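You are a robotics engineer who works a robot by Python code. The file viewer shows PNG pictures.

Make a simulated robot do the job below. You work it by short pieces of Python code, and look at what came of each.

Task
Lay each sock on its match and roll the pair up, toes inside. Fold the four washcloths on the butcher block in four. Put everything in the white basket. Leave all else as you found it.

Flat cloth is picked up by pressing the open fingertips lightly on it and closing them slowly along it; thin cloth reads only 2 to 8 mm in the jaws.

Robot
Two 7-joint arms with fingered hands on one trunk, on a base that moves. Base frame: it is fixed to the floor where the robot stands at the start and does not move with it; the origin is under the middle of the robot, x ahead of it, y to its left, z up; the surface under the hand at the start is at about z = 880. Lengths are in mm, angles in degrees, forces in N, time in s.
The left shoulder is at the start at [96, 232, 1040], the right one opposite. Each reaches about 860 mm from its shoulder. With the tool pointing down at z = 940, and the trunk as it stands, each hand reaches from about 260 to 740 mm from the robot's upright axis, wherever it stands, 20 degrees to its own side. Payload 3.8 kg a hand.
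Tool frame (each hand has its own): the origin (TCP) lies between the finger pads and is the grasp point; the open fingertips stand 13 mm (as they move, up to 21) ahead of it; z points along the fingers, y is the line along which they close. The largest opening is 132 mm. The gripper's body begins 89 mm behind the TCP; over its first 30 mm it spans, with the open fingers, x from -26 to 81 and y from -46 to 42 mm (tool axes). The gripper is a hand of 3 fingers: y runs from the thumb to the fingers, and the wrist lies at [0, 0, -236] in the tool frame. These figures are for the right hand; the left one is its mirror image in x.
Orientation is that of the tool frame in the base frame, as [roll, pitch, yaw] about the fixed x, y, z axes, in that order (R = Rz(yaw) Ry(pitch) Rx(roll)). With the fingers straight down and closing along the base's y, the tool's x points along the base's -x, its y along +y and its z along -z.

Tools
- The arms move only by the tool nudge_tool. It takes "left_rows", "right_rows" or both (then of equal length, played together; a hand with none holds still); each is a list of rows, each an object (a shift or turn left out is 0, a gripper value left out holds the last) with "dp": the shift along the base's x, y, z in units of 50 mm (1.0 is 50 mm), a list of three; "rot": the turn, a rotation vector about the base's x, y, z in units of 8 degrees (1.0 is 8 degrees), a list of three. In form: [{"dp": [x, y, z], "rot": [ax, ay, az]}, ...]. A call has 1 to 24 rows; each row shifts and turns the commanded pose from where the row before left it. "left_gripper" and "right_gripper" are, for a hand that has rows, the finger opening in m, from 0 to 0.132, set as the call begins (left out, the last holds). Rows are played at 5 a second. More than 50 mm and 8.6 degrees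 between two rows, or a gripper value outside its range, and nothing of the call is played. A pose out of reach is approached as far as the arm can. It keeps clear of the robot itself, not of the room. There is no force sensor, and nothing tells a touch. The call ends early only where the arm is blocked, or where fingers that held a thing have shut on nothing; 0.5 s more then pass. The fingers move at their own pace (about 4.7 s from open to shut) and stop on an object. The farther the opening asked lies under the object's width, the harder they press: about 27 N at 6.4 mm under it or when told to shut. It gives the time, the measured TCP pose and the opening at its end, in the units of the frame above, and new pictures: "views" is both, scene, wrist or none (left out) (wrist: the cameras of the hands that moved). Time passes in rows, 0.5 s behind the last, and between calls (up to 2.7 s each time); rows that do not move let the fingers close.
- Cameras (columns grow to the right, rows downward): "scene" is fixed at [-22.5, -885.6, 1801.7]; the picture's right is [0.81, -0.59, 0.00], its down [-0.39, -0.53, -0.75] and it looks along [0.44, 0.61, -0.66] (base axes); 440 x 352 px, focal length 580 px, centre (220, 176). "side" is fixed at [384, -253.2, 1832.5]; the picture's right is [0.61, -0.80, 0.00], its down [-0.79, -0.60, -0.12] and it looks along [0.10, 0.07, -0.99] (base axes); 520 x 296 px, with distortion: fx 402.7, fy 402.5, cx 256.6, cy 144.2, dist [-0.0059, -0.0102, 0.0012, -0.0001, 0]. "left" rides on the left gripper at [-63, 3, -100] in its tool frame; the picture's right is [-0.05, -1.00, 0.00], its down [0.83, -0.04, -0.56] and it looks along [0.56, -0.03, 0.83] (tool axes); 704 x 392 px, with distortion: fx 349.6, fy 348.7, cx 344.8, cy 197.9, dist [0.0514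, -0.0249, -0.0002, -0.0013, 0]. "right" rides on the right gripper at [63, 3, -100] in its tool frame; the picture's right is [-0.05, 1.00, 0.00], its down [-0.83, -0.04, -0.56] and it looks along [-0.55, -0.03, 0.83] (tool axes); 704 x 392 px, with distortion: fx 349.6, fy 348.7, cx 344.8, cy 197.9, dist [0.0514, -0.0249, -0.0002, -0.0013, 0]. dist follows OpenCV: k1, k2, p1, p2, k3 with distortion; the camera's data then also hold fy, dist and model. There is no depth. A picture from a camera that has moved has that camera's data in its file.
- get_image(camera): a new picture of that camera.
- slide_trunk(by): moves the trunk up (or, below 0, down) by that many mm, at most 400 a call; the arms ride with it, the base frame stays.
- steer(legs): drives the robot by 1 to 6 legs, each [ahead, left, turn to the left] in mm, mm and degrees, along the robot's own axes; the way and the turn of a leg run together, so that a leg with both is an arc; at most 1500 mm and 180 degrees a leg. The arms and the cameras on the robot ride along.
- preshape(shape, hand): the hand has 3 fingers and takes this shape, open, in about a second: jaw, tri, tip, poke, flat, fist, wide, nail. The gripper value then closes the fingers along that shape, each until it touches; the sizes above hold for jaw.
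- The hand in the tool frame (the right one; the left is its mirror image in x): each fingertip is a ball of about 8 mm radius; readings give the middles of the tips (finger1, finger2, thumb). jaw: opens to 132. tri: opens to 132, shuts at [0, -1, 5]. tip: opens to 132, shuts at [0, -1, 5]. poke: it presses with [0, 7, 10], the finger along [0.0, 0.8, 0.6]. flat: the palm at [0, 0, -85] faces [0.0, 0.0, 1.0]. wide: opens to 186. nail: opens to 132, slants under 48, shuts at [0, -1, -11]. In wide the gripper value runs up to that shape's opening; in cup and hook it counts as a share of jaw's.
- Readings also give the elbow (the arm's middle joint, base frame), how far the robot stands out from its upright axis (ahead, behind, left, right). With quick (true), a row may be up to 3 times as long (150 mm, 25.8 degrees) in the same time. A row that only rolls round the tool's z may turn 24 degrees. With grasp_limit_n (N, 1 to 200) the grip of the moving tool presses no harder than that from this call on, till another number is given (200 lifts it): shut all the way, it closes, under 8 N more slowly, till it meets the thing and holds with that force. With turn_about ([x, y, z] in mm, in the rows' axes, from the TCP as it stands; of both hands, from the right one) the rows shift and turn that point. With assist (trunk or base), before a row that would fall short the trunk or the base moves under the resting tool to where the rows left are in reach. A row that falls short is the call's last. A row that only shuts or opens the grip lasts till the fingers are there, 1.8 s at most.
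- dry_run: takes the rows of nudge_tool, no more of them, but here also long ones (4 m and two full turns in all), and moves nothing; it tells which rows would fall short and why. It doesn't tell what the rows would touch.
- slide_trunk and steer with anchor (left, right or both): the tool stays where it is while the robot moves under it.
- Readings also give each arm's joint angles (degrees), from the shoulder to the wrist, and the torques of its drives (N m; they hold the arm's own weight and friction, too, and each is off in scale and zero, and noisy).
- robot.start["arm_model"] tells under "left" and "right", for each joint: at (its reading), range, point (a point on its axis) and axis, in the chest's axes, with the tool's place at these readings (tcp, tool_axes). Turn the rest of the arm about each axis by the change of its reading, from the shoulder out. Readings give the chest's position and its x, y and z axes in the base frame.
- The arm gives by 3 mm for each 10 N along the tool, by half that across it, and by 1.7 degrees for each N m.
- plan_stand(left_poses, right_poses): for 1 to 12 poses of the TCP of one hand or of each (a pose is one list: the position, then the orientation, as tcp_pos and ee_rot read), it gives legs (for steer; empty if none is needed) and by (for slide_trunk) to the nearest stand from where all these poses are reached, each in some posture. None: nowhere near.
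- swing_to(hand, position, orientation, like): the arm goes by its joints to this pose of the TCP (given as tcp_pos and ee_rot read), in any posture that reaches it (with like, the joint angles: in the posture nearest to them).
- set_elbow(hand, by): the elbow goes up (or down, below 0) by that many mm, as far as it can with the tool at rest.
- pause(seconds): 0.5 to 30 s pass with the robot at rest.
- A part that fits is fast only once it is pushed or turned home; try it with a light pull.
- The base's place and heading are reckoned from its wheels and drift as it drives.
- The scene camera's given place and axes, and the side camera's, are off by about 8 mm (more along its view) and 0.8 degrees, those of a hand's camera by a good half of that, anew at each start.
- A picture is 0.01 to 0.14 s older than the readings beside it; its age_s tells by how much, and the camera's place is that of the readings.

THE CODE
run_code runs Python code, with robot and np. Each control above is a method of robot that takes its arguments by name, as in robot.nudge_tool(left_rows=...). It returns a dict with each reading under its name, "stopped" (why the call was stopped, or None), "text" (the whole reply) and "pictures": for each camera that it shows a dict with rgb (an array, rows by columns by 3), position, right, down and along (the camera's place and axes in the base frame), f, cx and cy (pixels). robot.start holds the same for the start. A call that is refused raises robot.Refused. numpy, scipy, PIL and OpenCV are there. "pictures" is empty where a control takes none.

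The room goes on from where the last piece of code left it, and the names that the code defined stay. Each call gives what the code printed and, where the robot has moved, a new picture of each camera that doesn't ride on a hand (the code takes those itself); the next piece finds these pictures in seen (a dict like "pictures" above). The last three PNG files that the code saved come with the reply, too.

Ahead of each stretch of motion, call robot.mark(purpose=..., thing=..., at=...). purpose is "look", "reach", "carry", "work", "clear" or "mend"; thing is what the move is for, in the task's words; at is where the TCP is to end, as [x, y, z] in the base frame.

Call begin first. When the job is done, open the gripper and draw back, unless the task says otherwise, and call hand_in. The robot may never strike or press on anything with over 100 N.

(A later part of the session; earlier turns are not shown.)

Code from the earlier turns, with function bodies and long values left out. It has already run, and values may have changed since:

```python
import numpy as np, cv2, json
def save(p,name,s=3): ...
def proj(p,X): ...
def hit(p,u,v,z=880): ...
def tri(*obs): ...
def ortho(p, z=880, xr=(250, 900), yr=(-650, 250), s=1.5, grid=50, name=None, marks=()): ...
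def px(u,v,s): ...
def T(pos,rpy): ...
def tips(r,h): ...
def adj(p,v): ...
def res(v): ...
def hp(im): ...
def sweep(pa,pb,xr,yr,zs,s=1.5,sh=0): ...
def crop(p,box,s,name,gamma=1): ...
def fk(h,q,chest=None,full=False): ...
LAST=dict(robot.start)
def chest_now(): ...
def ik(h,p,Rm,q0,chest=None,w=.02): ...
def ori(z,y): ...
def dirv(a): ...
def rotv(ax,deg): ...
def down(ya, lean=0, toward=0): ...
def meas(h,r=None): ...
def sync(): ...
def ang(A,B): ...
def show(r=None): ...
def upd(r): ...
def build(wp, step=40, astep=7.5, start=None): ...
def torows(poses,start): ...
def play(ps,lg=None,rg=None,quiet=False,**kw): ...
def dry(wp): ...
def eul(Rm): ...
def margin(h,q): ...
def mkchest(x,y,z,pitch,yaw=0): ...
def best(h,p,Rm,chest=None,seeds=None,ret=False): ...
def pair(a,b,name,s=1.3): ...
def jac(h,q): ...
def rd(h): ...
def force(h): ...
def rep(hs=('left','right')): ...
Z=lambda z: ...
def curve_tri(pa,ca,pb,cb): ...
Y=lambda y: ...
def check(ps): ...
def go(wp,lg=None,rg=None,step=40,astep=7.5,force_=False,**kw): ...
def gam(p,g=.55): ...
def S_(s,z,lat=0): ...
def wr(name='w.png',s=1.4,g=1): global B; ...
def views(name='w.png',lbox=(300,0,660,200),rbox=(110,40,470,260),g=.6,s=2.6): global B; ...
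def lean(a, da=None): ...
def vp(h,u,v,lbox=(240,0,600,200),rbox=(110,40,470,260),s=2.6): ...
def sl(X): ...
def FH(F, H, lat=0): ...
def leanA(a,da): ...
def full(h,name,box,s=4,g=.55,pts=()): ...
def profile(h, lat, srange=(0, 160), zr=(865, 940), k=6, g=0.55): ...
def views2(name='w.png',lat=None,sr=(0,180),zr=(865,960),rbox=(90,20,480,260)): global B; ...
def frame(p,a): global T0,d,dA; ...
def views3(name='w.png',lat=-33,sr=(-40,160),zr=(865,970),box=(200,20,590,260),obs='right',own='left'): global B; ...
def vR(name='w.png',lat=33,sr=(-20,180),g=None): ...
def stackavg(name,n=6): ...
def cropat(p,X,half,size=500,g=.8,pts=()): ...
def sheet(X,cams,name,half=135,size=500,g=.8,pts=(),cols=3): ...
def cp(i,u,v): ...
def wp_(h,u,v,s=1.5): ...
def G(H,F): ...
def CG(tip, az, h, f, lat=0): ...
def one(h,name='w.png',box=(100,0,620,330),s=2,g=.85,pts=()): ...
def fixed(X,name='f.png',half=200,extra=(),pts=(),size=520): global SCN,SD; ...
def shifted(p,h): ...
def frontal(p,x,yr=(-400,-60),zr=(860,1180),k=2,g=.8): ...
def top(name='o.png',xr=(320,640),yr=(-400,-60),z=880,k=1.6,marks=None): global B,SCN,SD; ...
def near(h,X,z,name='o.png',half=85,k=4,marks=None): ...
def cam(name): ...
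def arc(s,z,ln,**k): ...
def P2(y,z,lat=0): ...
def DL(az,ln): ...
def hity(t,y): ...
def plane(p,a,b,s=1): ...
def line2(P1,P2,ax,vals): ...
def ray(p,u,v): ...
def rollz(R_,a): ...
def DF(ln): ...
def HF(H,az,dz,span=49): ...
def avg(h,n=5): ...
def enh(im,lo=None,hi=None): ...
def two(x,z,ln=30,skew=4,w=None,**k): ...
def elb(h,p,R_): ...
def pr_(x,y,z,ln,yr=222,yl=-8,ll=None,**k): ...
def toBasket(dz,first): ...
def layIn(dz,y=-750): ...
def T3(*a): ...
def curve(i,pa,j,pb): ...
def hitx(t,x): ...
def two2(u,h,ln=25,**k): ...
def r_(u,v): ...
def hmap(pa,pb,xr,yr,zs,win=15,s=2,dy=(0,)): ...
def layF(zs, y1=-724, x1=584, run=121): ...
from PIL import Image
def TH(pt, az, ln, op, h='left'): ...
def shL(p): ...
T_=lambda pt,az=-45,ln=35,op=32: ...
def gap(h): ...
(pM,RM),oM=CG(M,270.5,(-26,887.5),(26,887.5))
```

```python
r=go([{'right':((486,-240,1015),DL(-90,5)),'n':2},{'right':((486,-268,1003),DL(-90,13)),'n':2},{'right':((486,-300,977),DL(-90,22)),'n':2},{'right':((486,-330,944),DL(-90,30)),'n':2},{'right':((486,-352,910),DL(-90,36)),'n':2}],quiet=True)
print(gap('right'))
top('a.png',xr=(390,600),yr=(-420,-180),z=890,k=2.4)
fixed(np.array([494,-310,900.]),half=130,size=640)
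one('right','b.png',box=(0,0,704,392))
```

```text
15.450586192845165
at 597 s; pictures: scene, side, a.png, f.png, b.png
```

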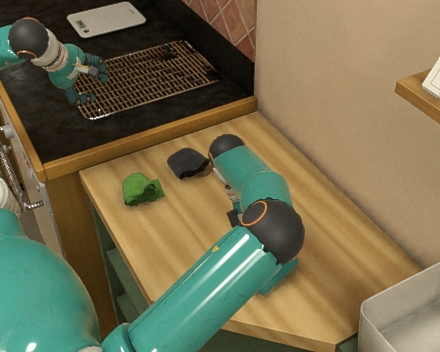

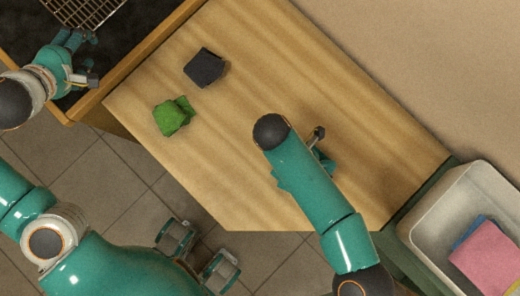

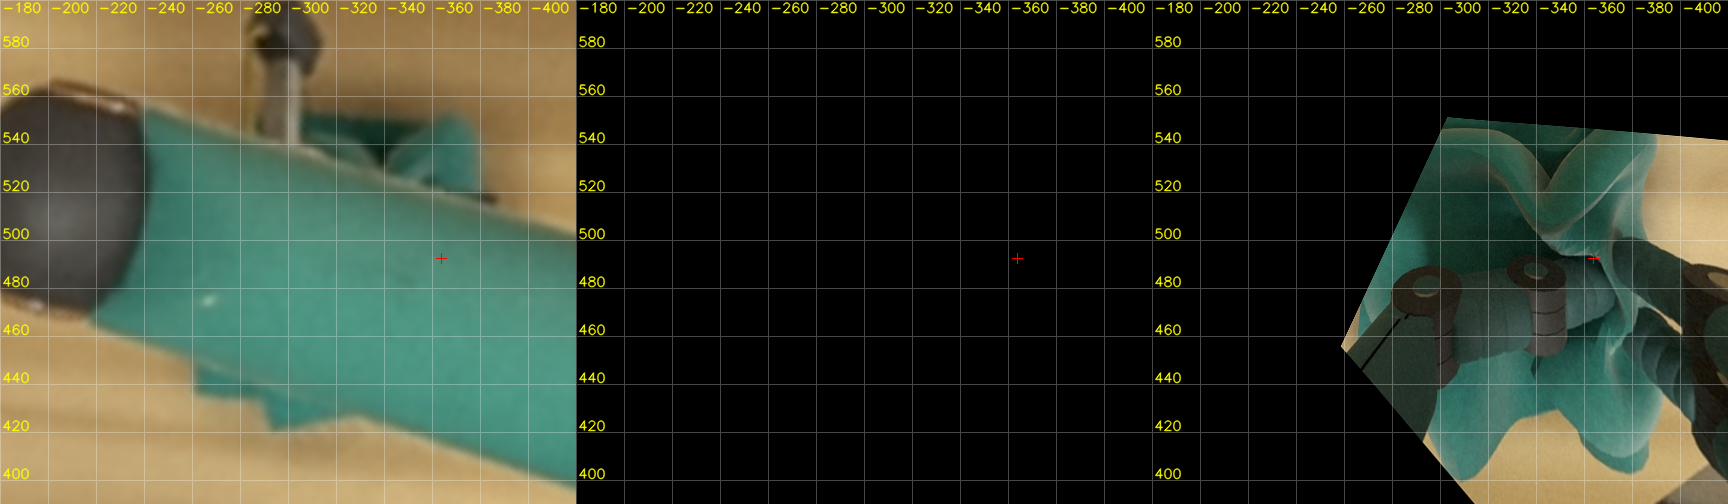

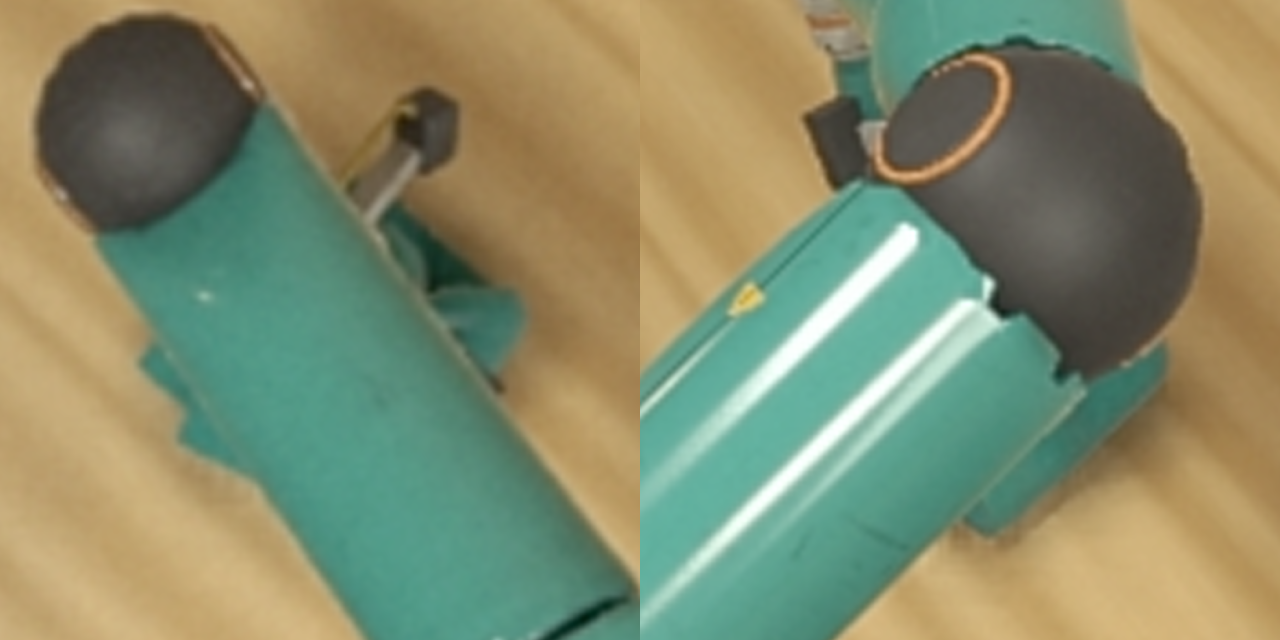

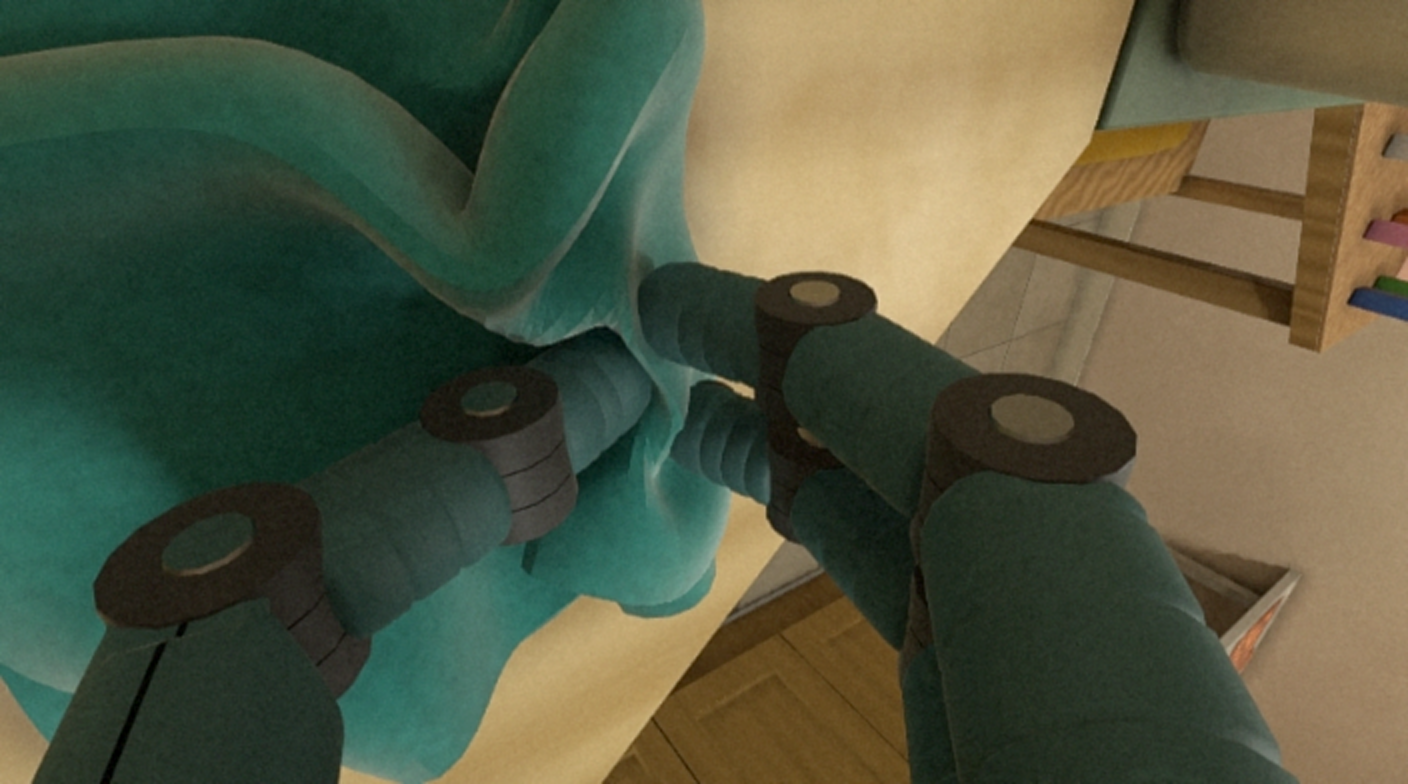

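```python
robot.mark(purpose='mend',thing='teal washcloth',at=[486,-372,910])
r=go([{'right':((486,-345,940),DL(-90,18)),'n':3},{'right':((486,-348,950),DL(-90,-8)),'n':4},{'right':((486,-362,934),DL(-90,-26)),'n':3},{'right':((486,-374,910),DL(-90,-36)),'n':2}],quiet=True)
print(gap('right'))
top('a.png',xr=(390,600),yr=(-420,-180),z=890,k=2.4)
fixed(np.array([494,-320,900.]),half=130,size=640)
one('right','b.png',box=(0,0,704,392))
```

```text
16.298672918974276
at 600 s; pictures: scene, side, a.png, f.png, b.png
```

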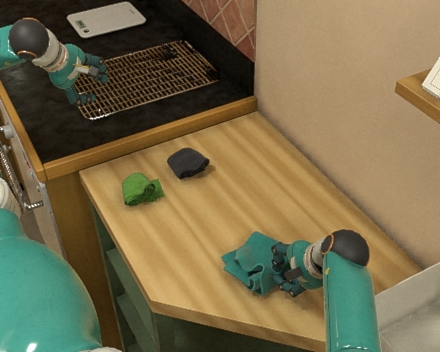

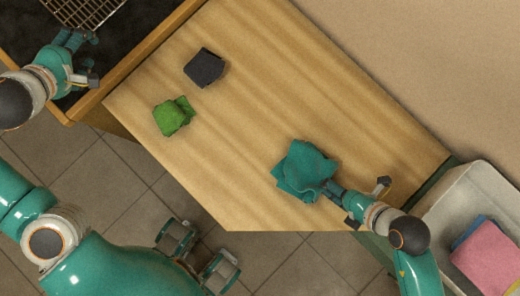

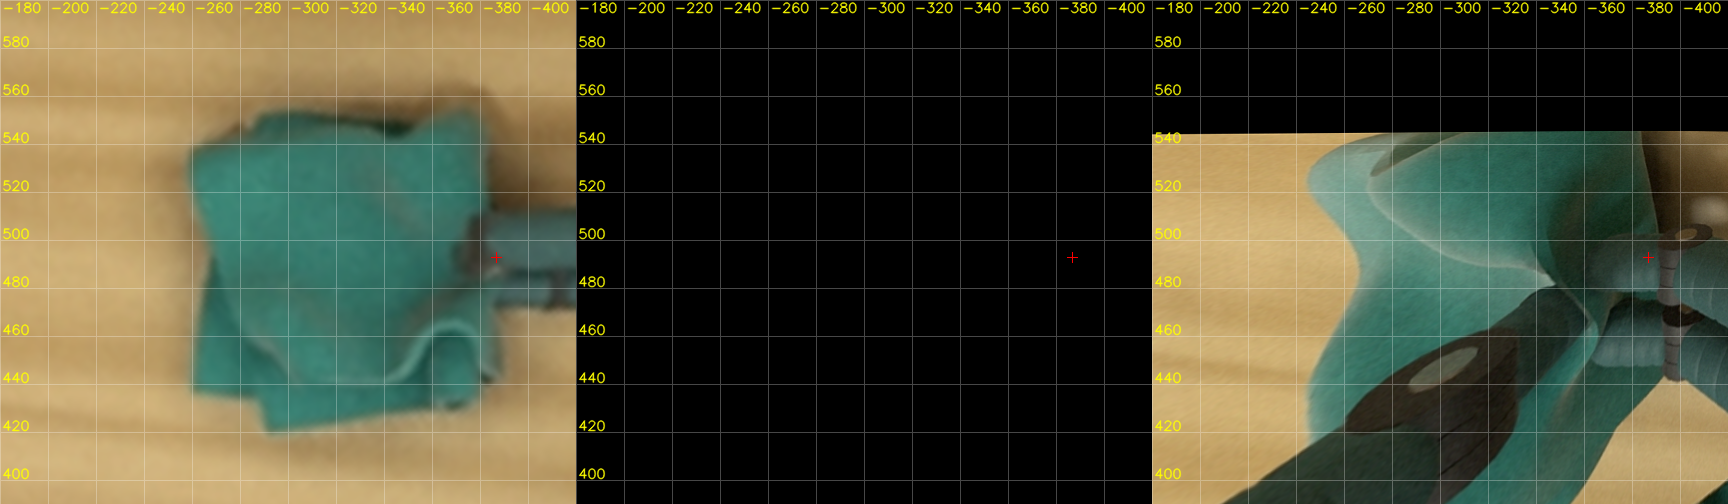

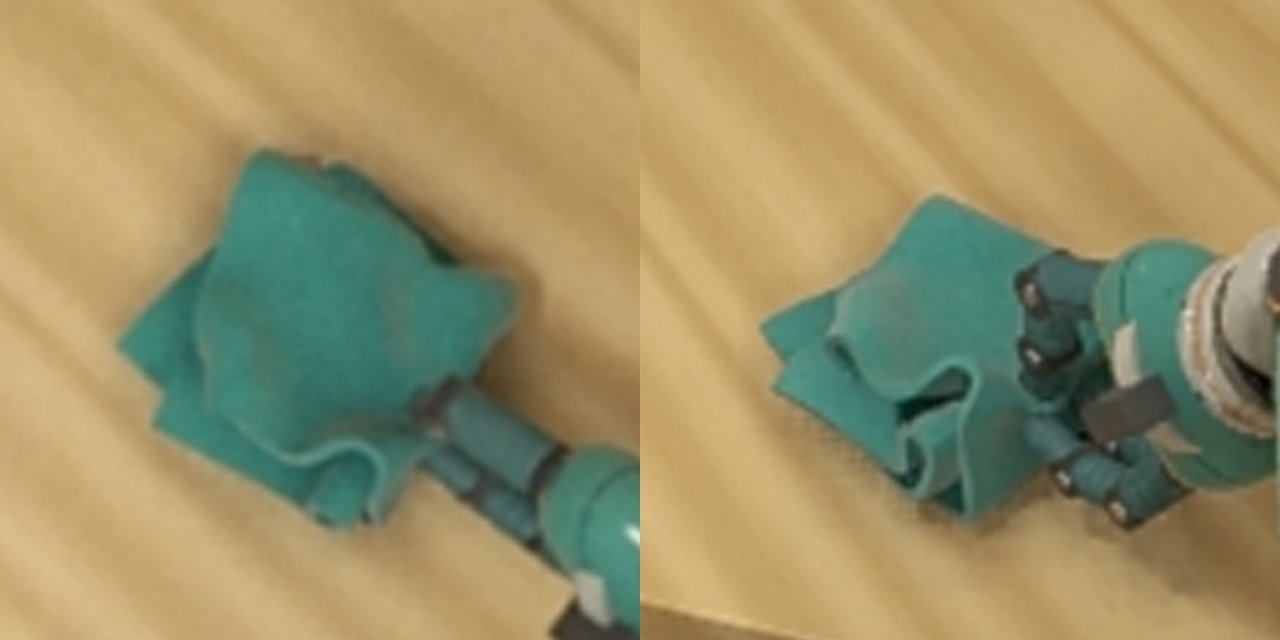

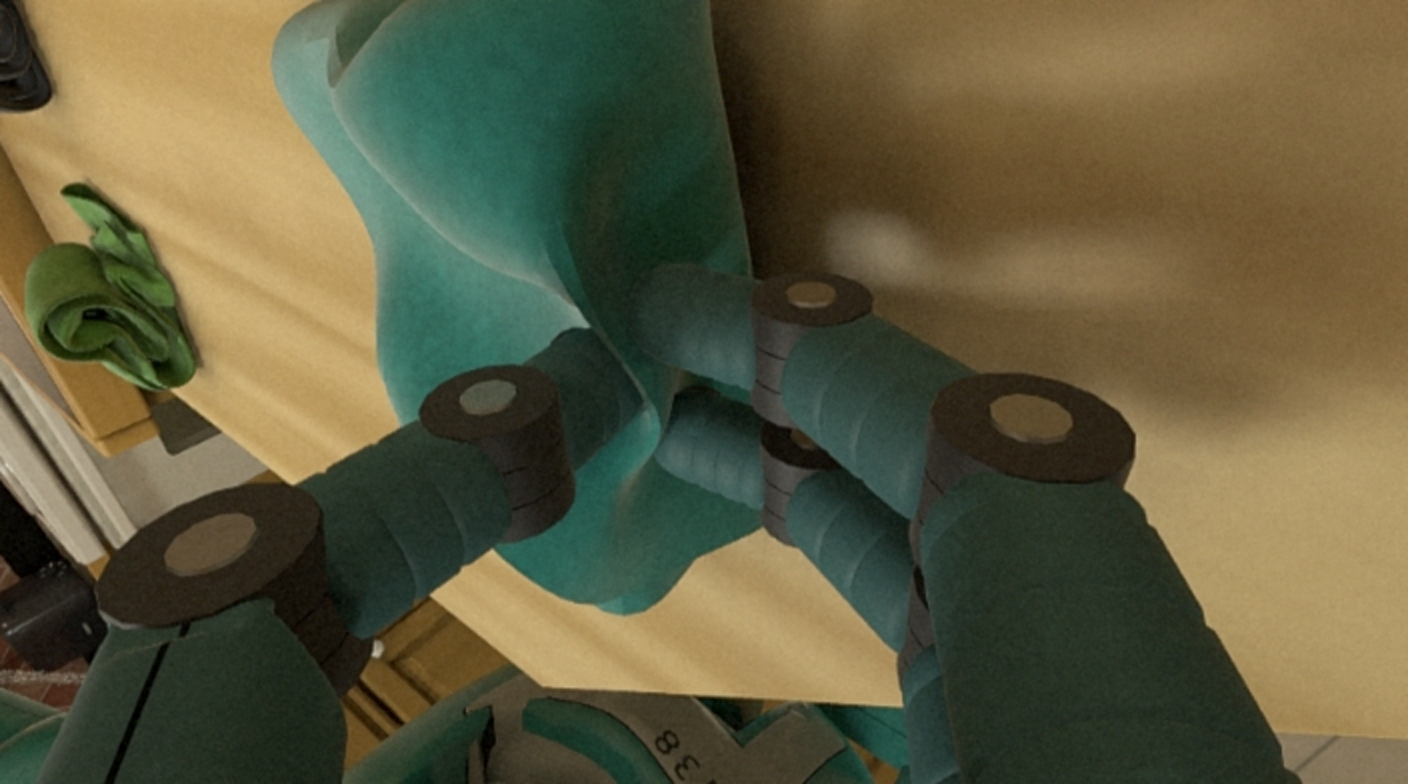

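```python
SD=stackavg('side',10);SCN=stackavg('scene',10)
sheet(np.array([465,-300,895.]),[SD,SCN],'a.png',70,800,cols=2,g=0.7)
```

```text
at 600 s; pictures: a.png
```

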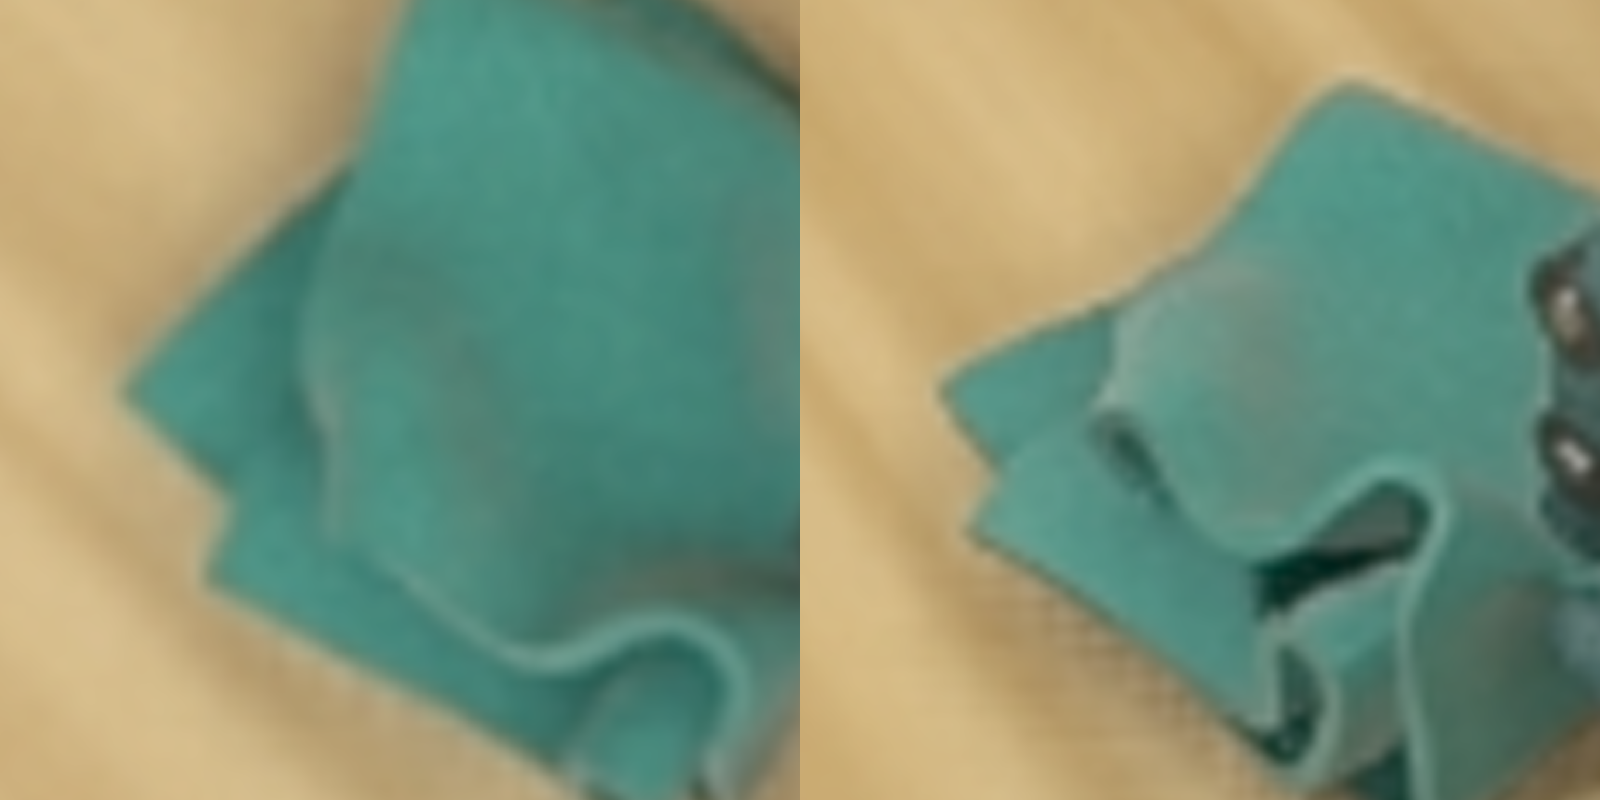

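```python
print('near end',T3((0,333,545),(1,1095,415)))
print('corners',T3((0,122,392),(1,938,390)),T3((0,205,580),(1,965,533)),T3((0,530,665),(1,1240,565)))
curve(1,[(1108,385),(1115,340),(1140,295),(1190,258)],0,[(333,545),(325,470),(305,380),(305,300),(330,220),(360,150),(385,80)])
dC=np.array([0,3,0.])
for pt in [(436,-255,940),(452,-272,903),(478,-295,930)]:
    p,R=T_(pt,-35,34,30);elb('left',p,R)
```

```text
near end (array([ 437., -305.,  916.]), array([0.7, 0.7]))
corners (array([ 438., -261.,  880.]), array([0.1, 0.1])) (array([ 420., -292.,  885.]), array([0., 0.])) (array([ 440., -343.,  912.]), array([0.8, 0.8]))
(1108, 385) [ 451. -292.  901.] 0.0 [317. 432.]
(1115, 340) [ 459. -283.  899.] 0.0 [305. 366.]
(1140, 295) [ 471. -276.  896.] 0.0 [308. 289.]
(1190, 258) [ 486. -271.  891.] 0.0 [336. 207.]
left [ 450. -250.  961.] q [ 132.   56.  -69.  125.  -99.   79. -112.] minmargin 19.0 err 0.0 elbow [ 368.  123. 1133.]
left [ 466. -267.  924.] q [ 129.   52.  -74.  122. -105.   75. -111.] minmargin 22.0 err 0.0 elbow [ 379.  107. 1115.]
left [ 492. -290.  951.] q [ 132.   48.  -72.  113. -102.   76. -117.] minmargin 31.0 err 0.0 elbow [ 384.   84. 1125.]
at 600 s; pictures: none, as the robot has not moved
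```

```python
robot.mark(purpose='mend',thing='teal washcloth',at=[492,-290,951])
r=go([{'left':((420,-40,1060),down(0,34,-5))},{'left':((432,-190,1000),down(-26,34,-28))}],quiet=True,astep=8)
pL0=avg('left',3)
r=go([{'left':T_((432,-252,932),-35,34,30),'n':2}],quiet=True)
pL=avg('left',3)
def shL(p): 
    q=shifted(p,'left');q['position']=q['position']-dC;return q
sheet(np.array([462,-292,900.]),[shL(pL),SD,SCN],'a.png',60,600,cols=3,g=0.7)
Image.fromarray(gam(pL,0.7)['rgb']).resize((1408,784),Image.LANCZOS).save('b.png')
```

```text
at 603 s; pictures: scene, side, a.png, b.png
```

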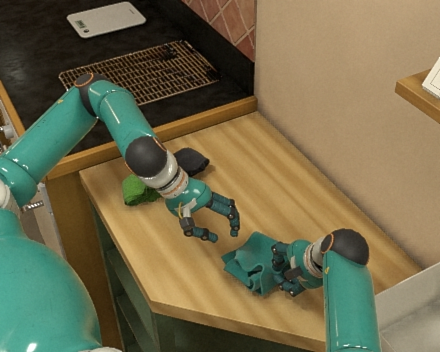

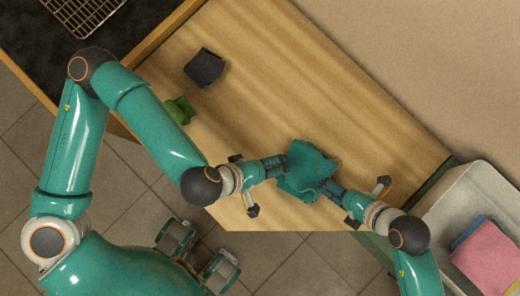

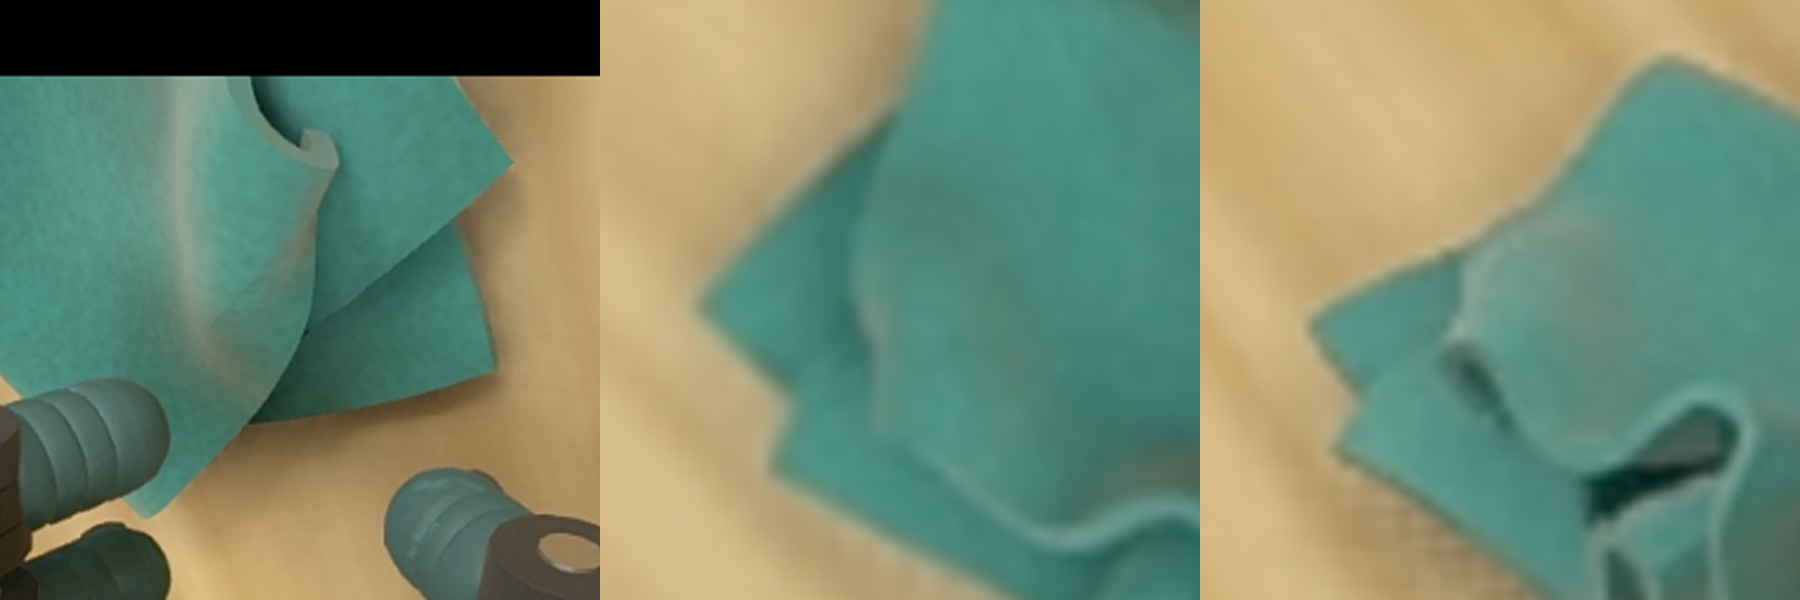

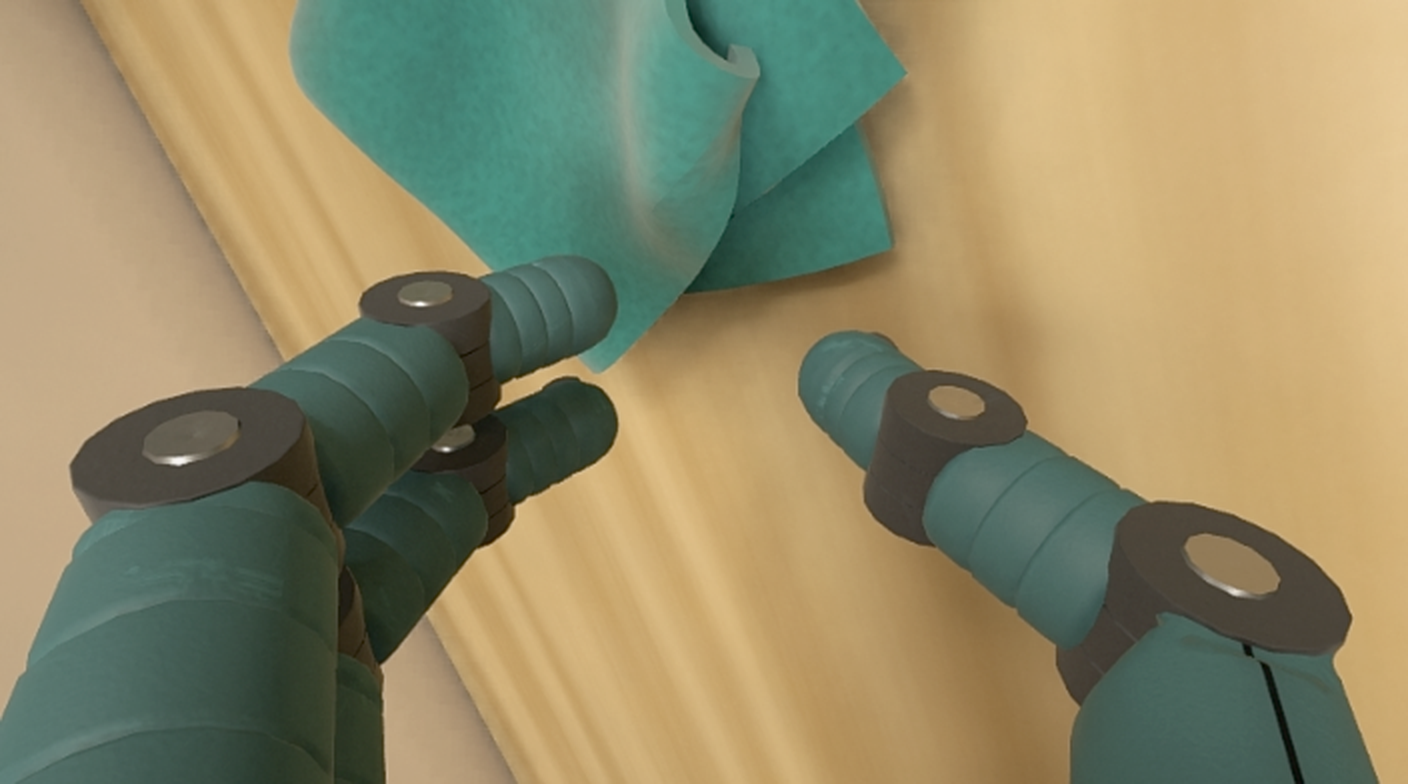

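```python
r=go([{'left':T_((438,-277,906),-38,34,30),'n':2},{'left':T_((448,-288,902),-40,34,30),'n':2},{'left':T_((456,-296,909),-40,34,30),'n':2},{'left':T_((463,-303,922),-40,34,30),'n':2},{'left':T_((468,-308,938),-40,34,30),'n':2}],quiet=True)
pL=avg('left',2);SCN=stackavg('scene',4);pR=avg('right',2)
sheet(np.array([462,-300,915.]),[shL(pL),shifted(pR,'right'),SCN],'a.png',60,600,cols=3,g=0.7)
```

```text
at 606 s; pictures: scene, side, a.png
```

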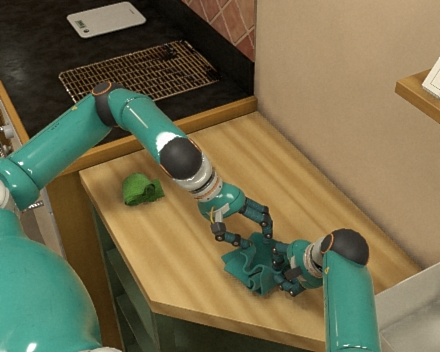

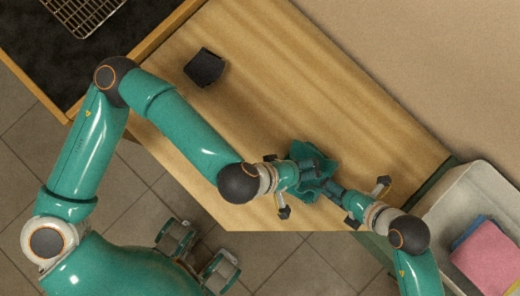

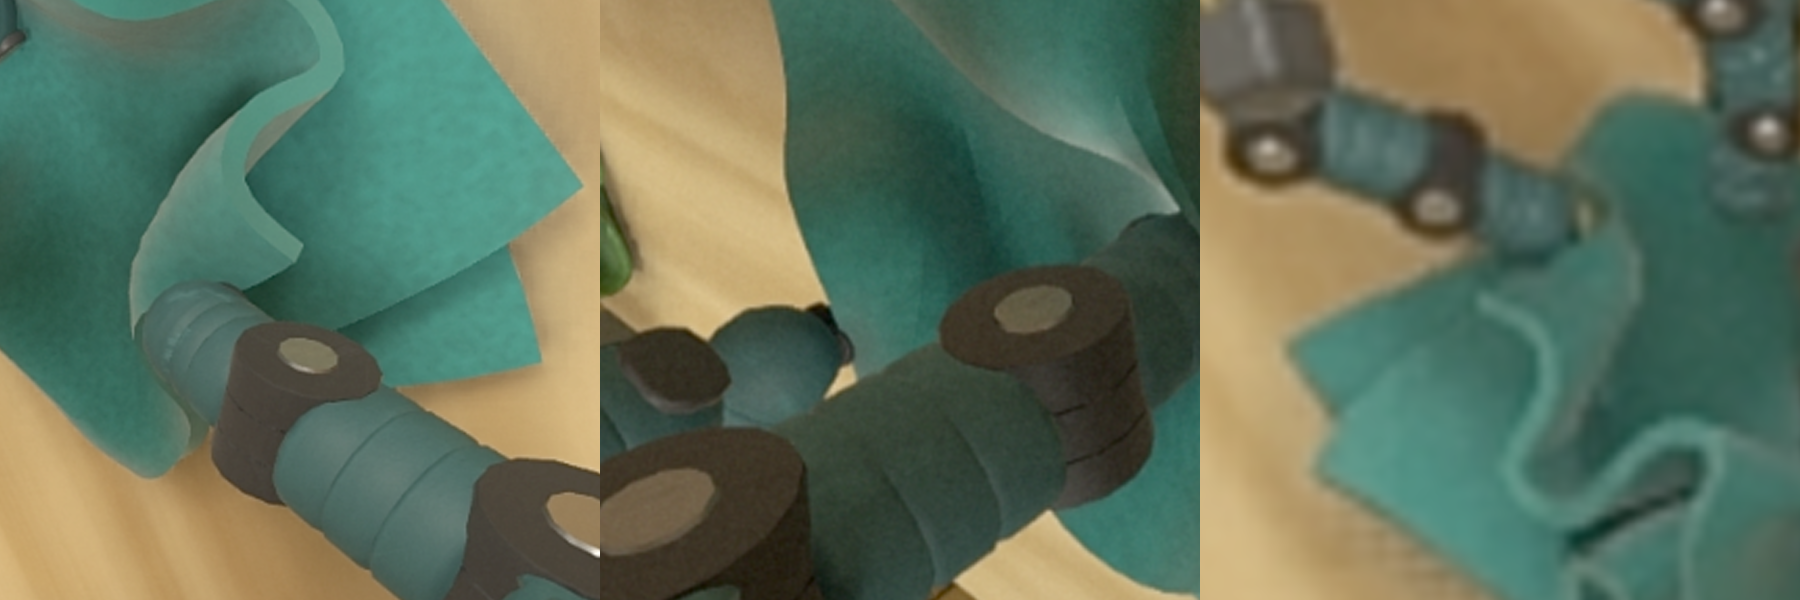

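```python
r=go([{'left':T_((456,-295,942),-40,34,30),'n':2},{'left':T_((440,-275,950),-38,34,30),'n':2},{'left':T_((425,-245,975),-32,34,30),'n':2}],quiet=True)
pL=avg('left',2);SCN=stackavg('scene',4);SD=stackavg('side',4)
sheet(np.array([475,-310,900.]),[shL(pL),SD,SCN],'a.png',90,600,cols=3,g=0.7)
```

```text
at 608 s; pictures: scene, side, a.png
```

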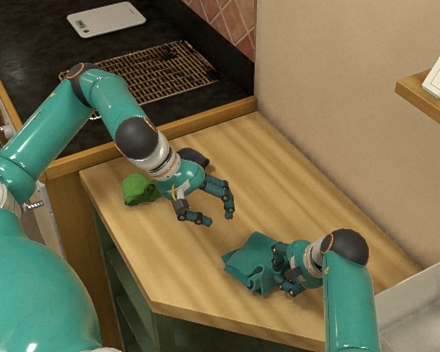

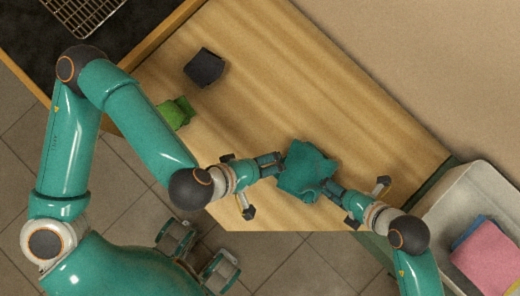

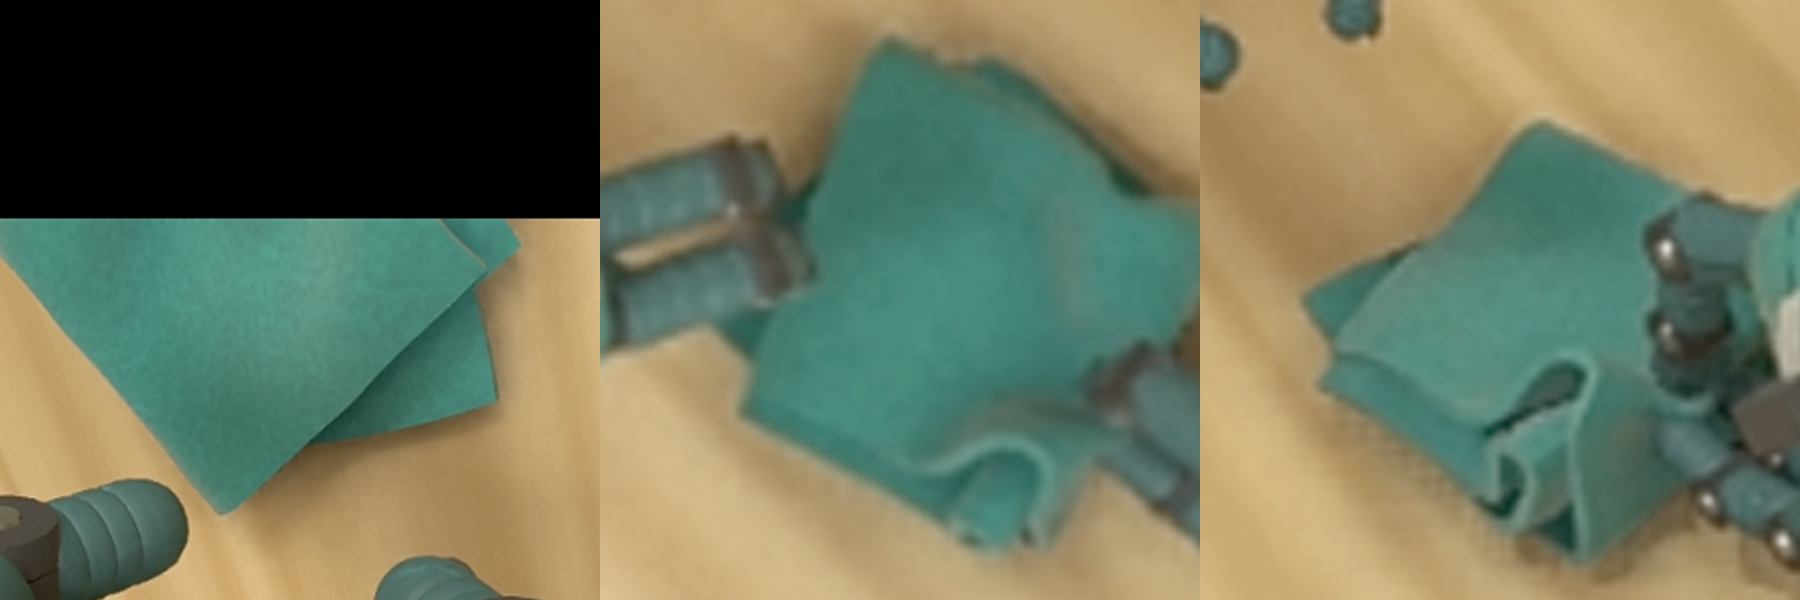

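```python
robot.mark(purpose='carry',thing='teal washcloth',at=[578,-700,990])
r=go([{'left':((425,-100,1040),down(-8,34,-12)),'right':((486,-364,936),DL(-90,-26)),'n':3},{'left':((415,30,1075),down(10,36,8)),'right':((486,-356,972),DL(-90,-14)),'n':4}],quiet=True)
print(gap('right'))
fixed(np.array([494,-350,930.]),half=130,size=640)
one('right','b.png',box=(0,0,704,392))
```

```text
15.093617306671447
at 610 s; pictures: scene, side, f.png, b.png
```

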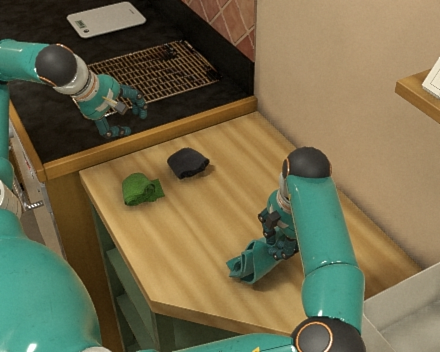

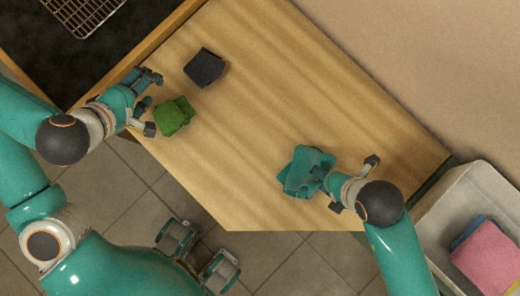

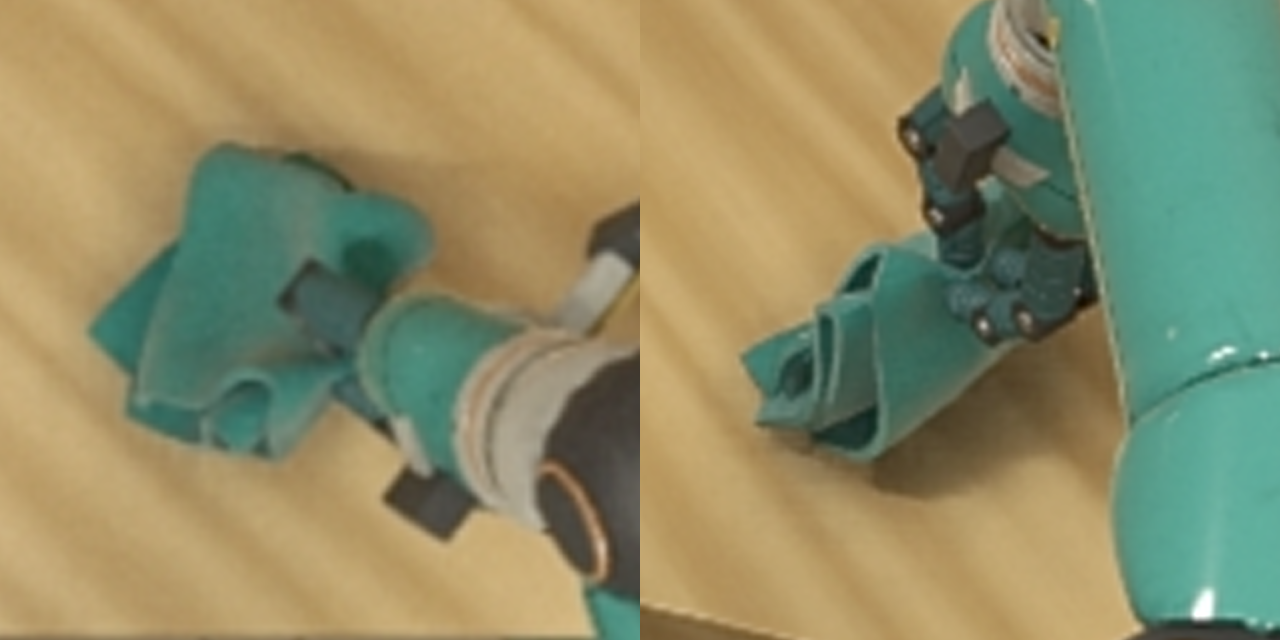

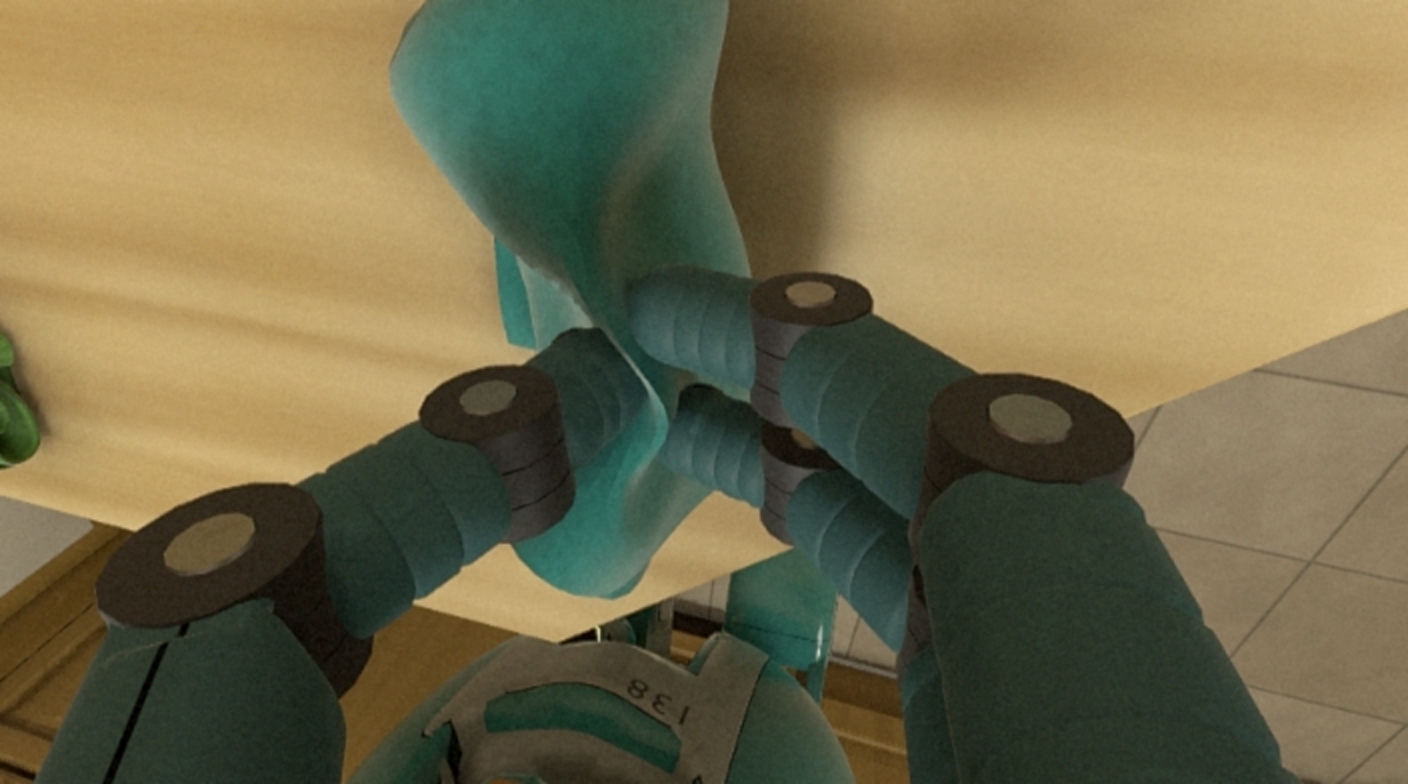

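```python
SD=stackavg('side',8);SCN=stackavg('scene',8)
sheet(np.array([455,-325,925.]),[SD,SCN],'a.png',75,800,cols=2,g=0.7)
print(tips(LAST,'right'),LAST.get('right_opening',None))
```

```text
[[ 495.56914318 -358.83055969  969.92286674]
 [ 472.35629631 -360.02949791  968.84291887]
 [ 484.87785839 -344.80226509  973.10459268]] 5.8
at 610 s; pictures: a.png
```

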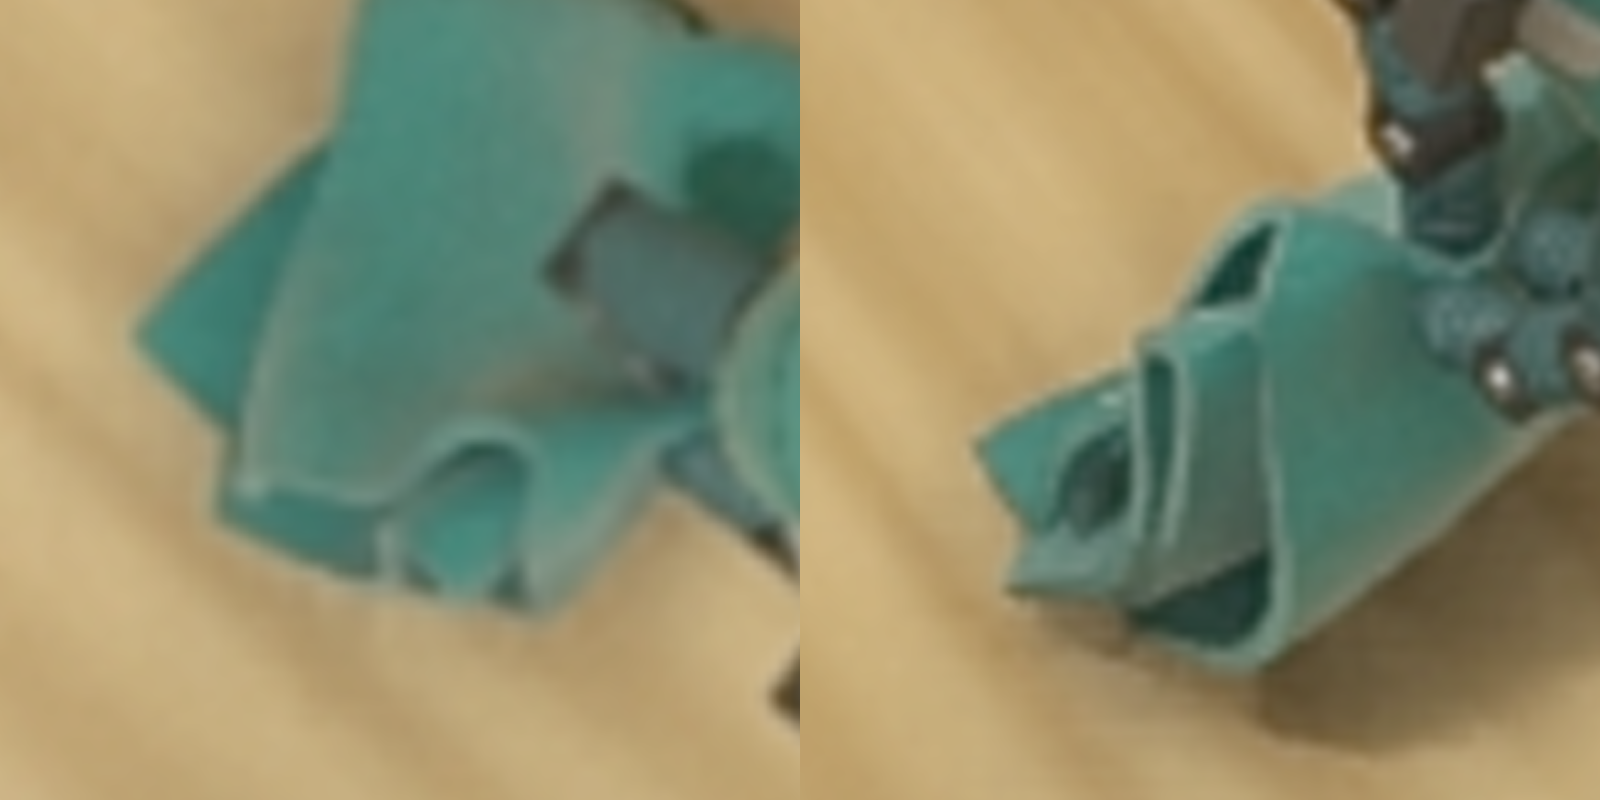

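```python
r=go([{'left':((405,120,1088),down(20,37,19)),'right':((488,-366,1015),down(266,5,90)),'n':3},{'left':((400,165,1095),down(25,38,25)),'right':((494,-395,1060),down(245,3,-68)),'n':3},{'right':((512,-436,1105),down(200,18,-68))},{'right':((530,-475,1125),down(165,28,-62))}],astep=8)
print(gap('right'),LAST['right_opening'])
fixed(np.array([538,-488,1060.]),half=110,size=560)
one('right','b.png',box=(0,0,704,392))
```

```text
t 613.6 stopped: None base [-17.0, -228.2, 0.1] chest [35.3, -225.3, 1023.3]
  left [ 400.   164.2 1096.3] err [ 0.  -0.8  1.3] 0.2 open 29.2 q [131, 113, -50, 128, -84, 107, -111] tq [4.96, -0.72, 3.42, -2.96]
  right [ 528.7 -475.2 1125.7] err [-1.3 -0.2  0.7] 0.2 open 5.4 q [170, 62, -111, 84, -74, 108, 58] tq [9.92, -0.52, 6.89, -4.65]
14.349331694473673 5.4
at 614 s; pictures: scene, side, f.png, b.png
```

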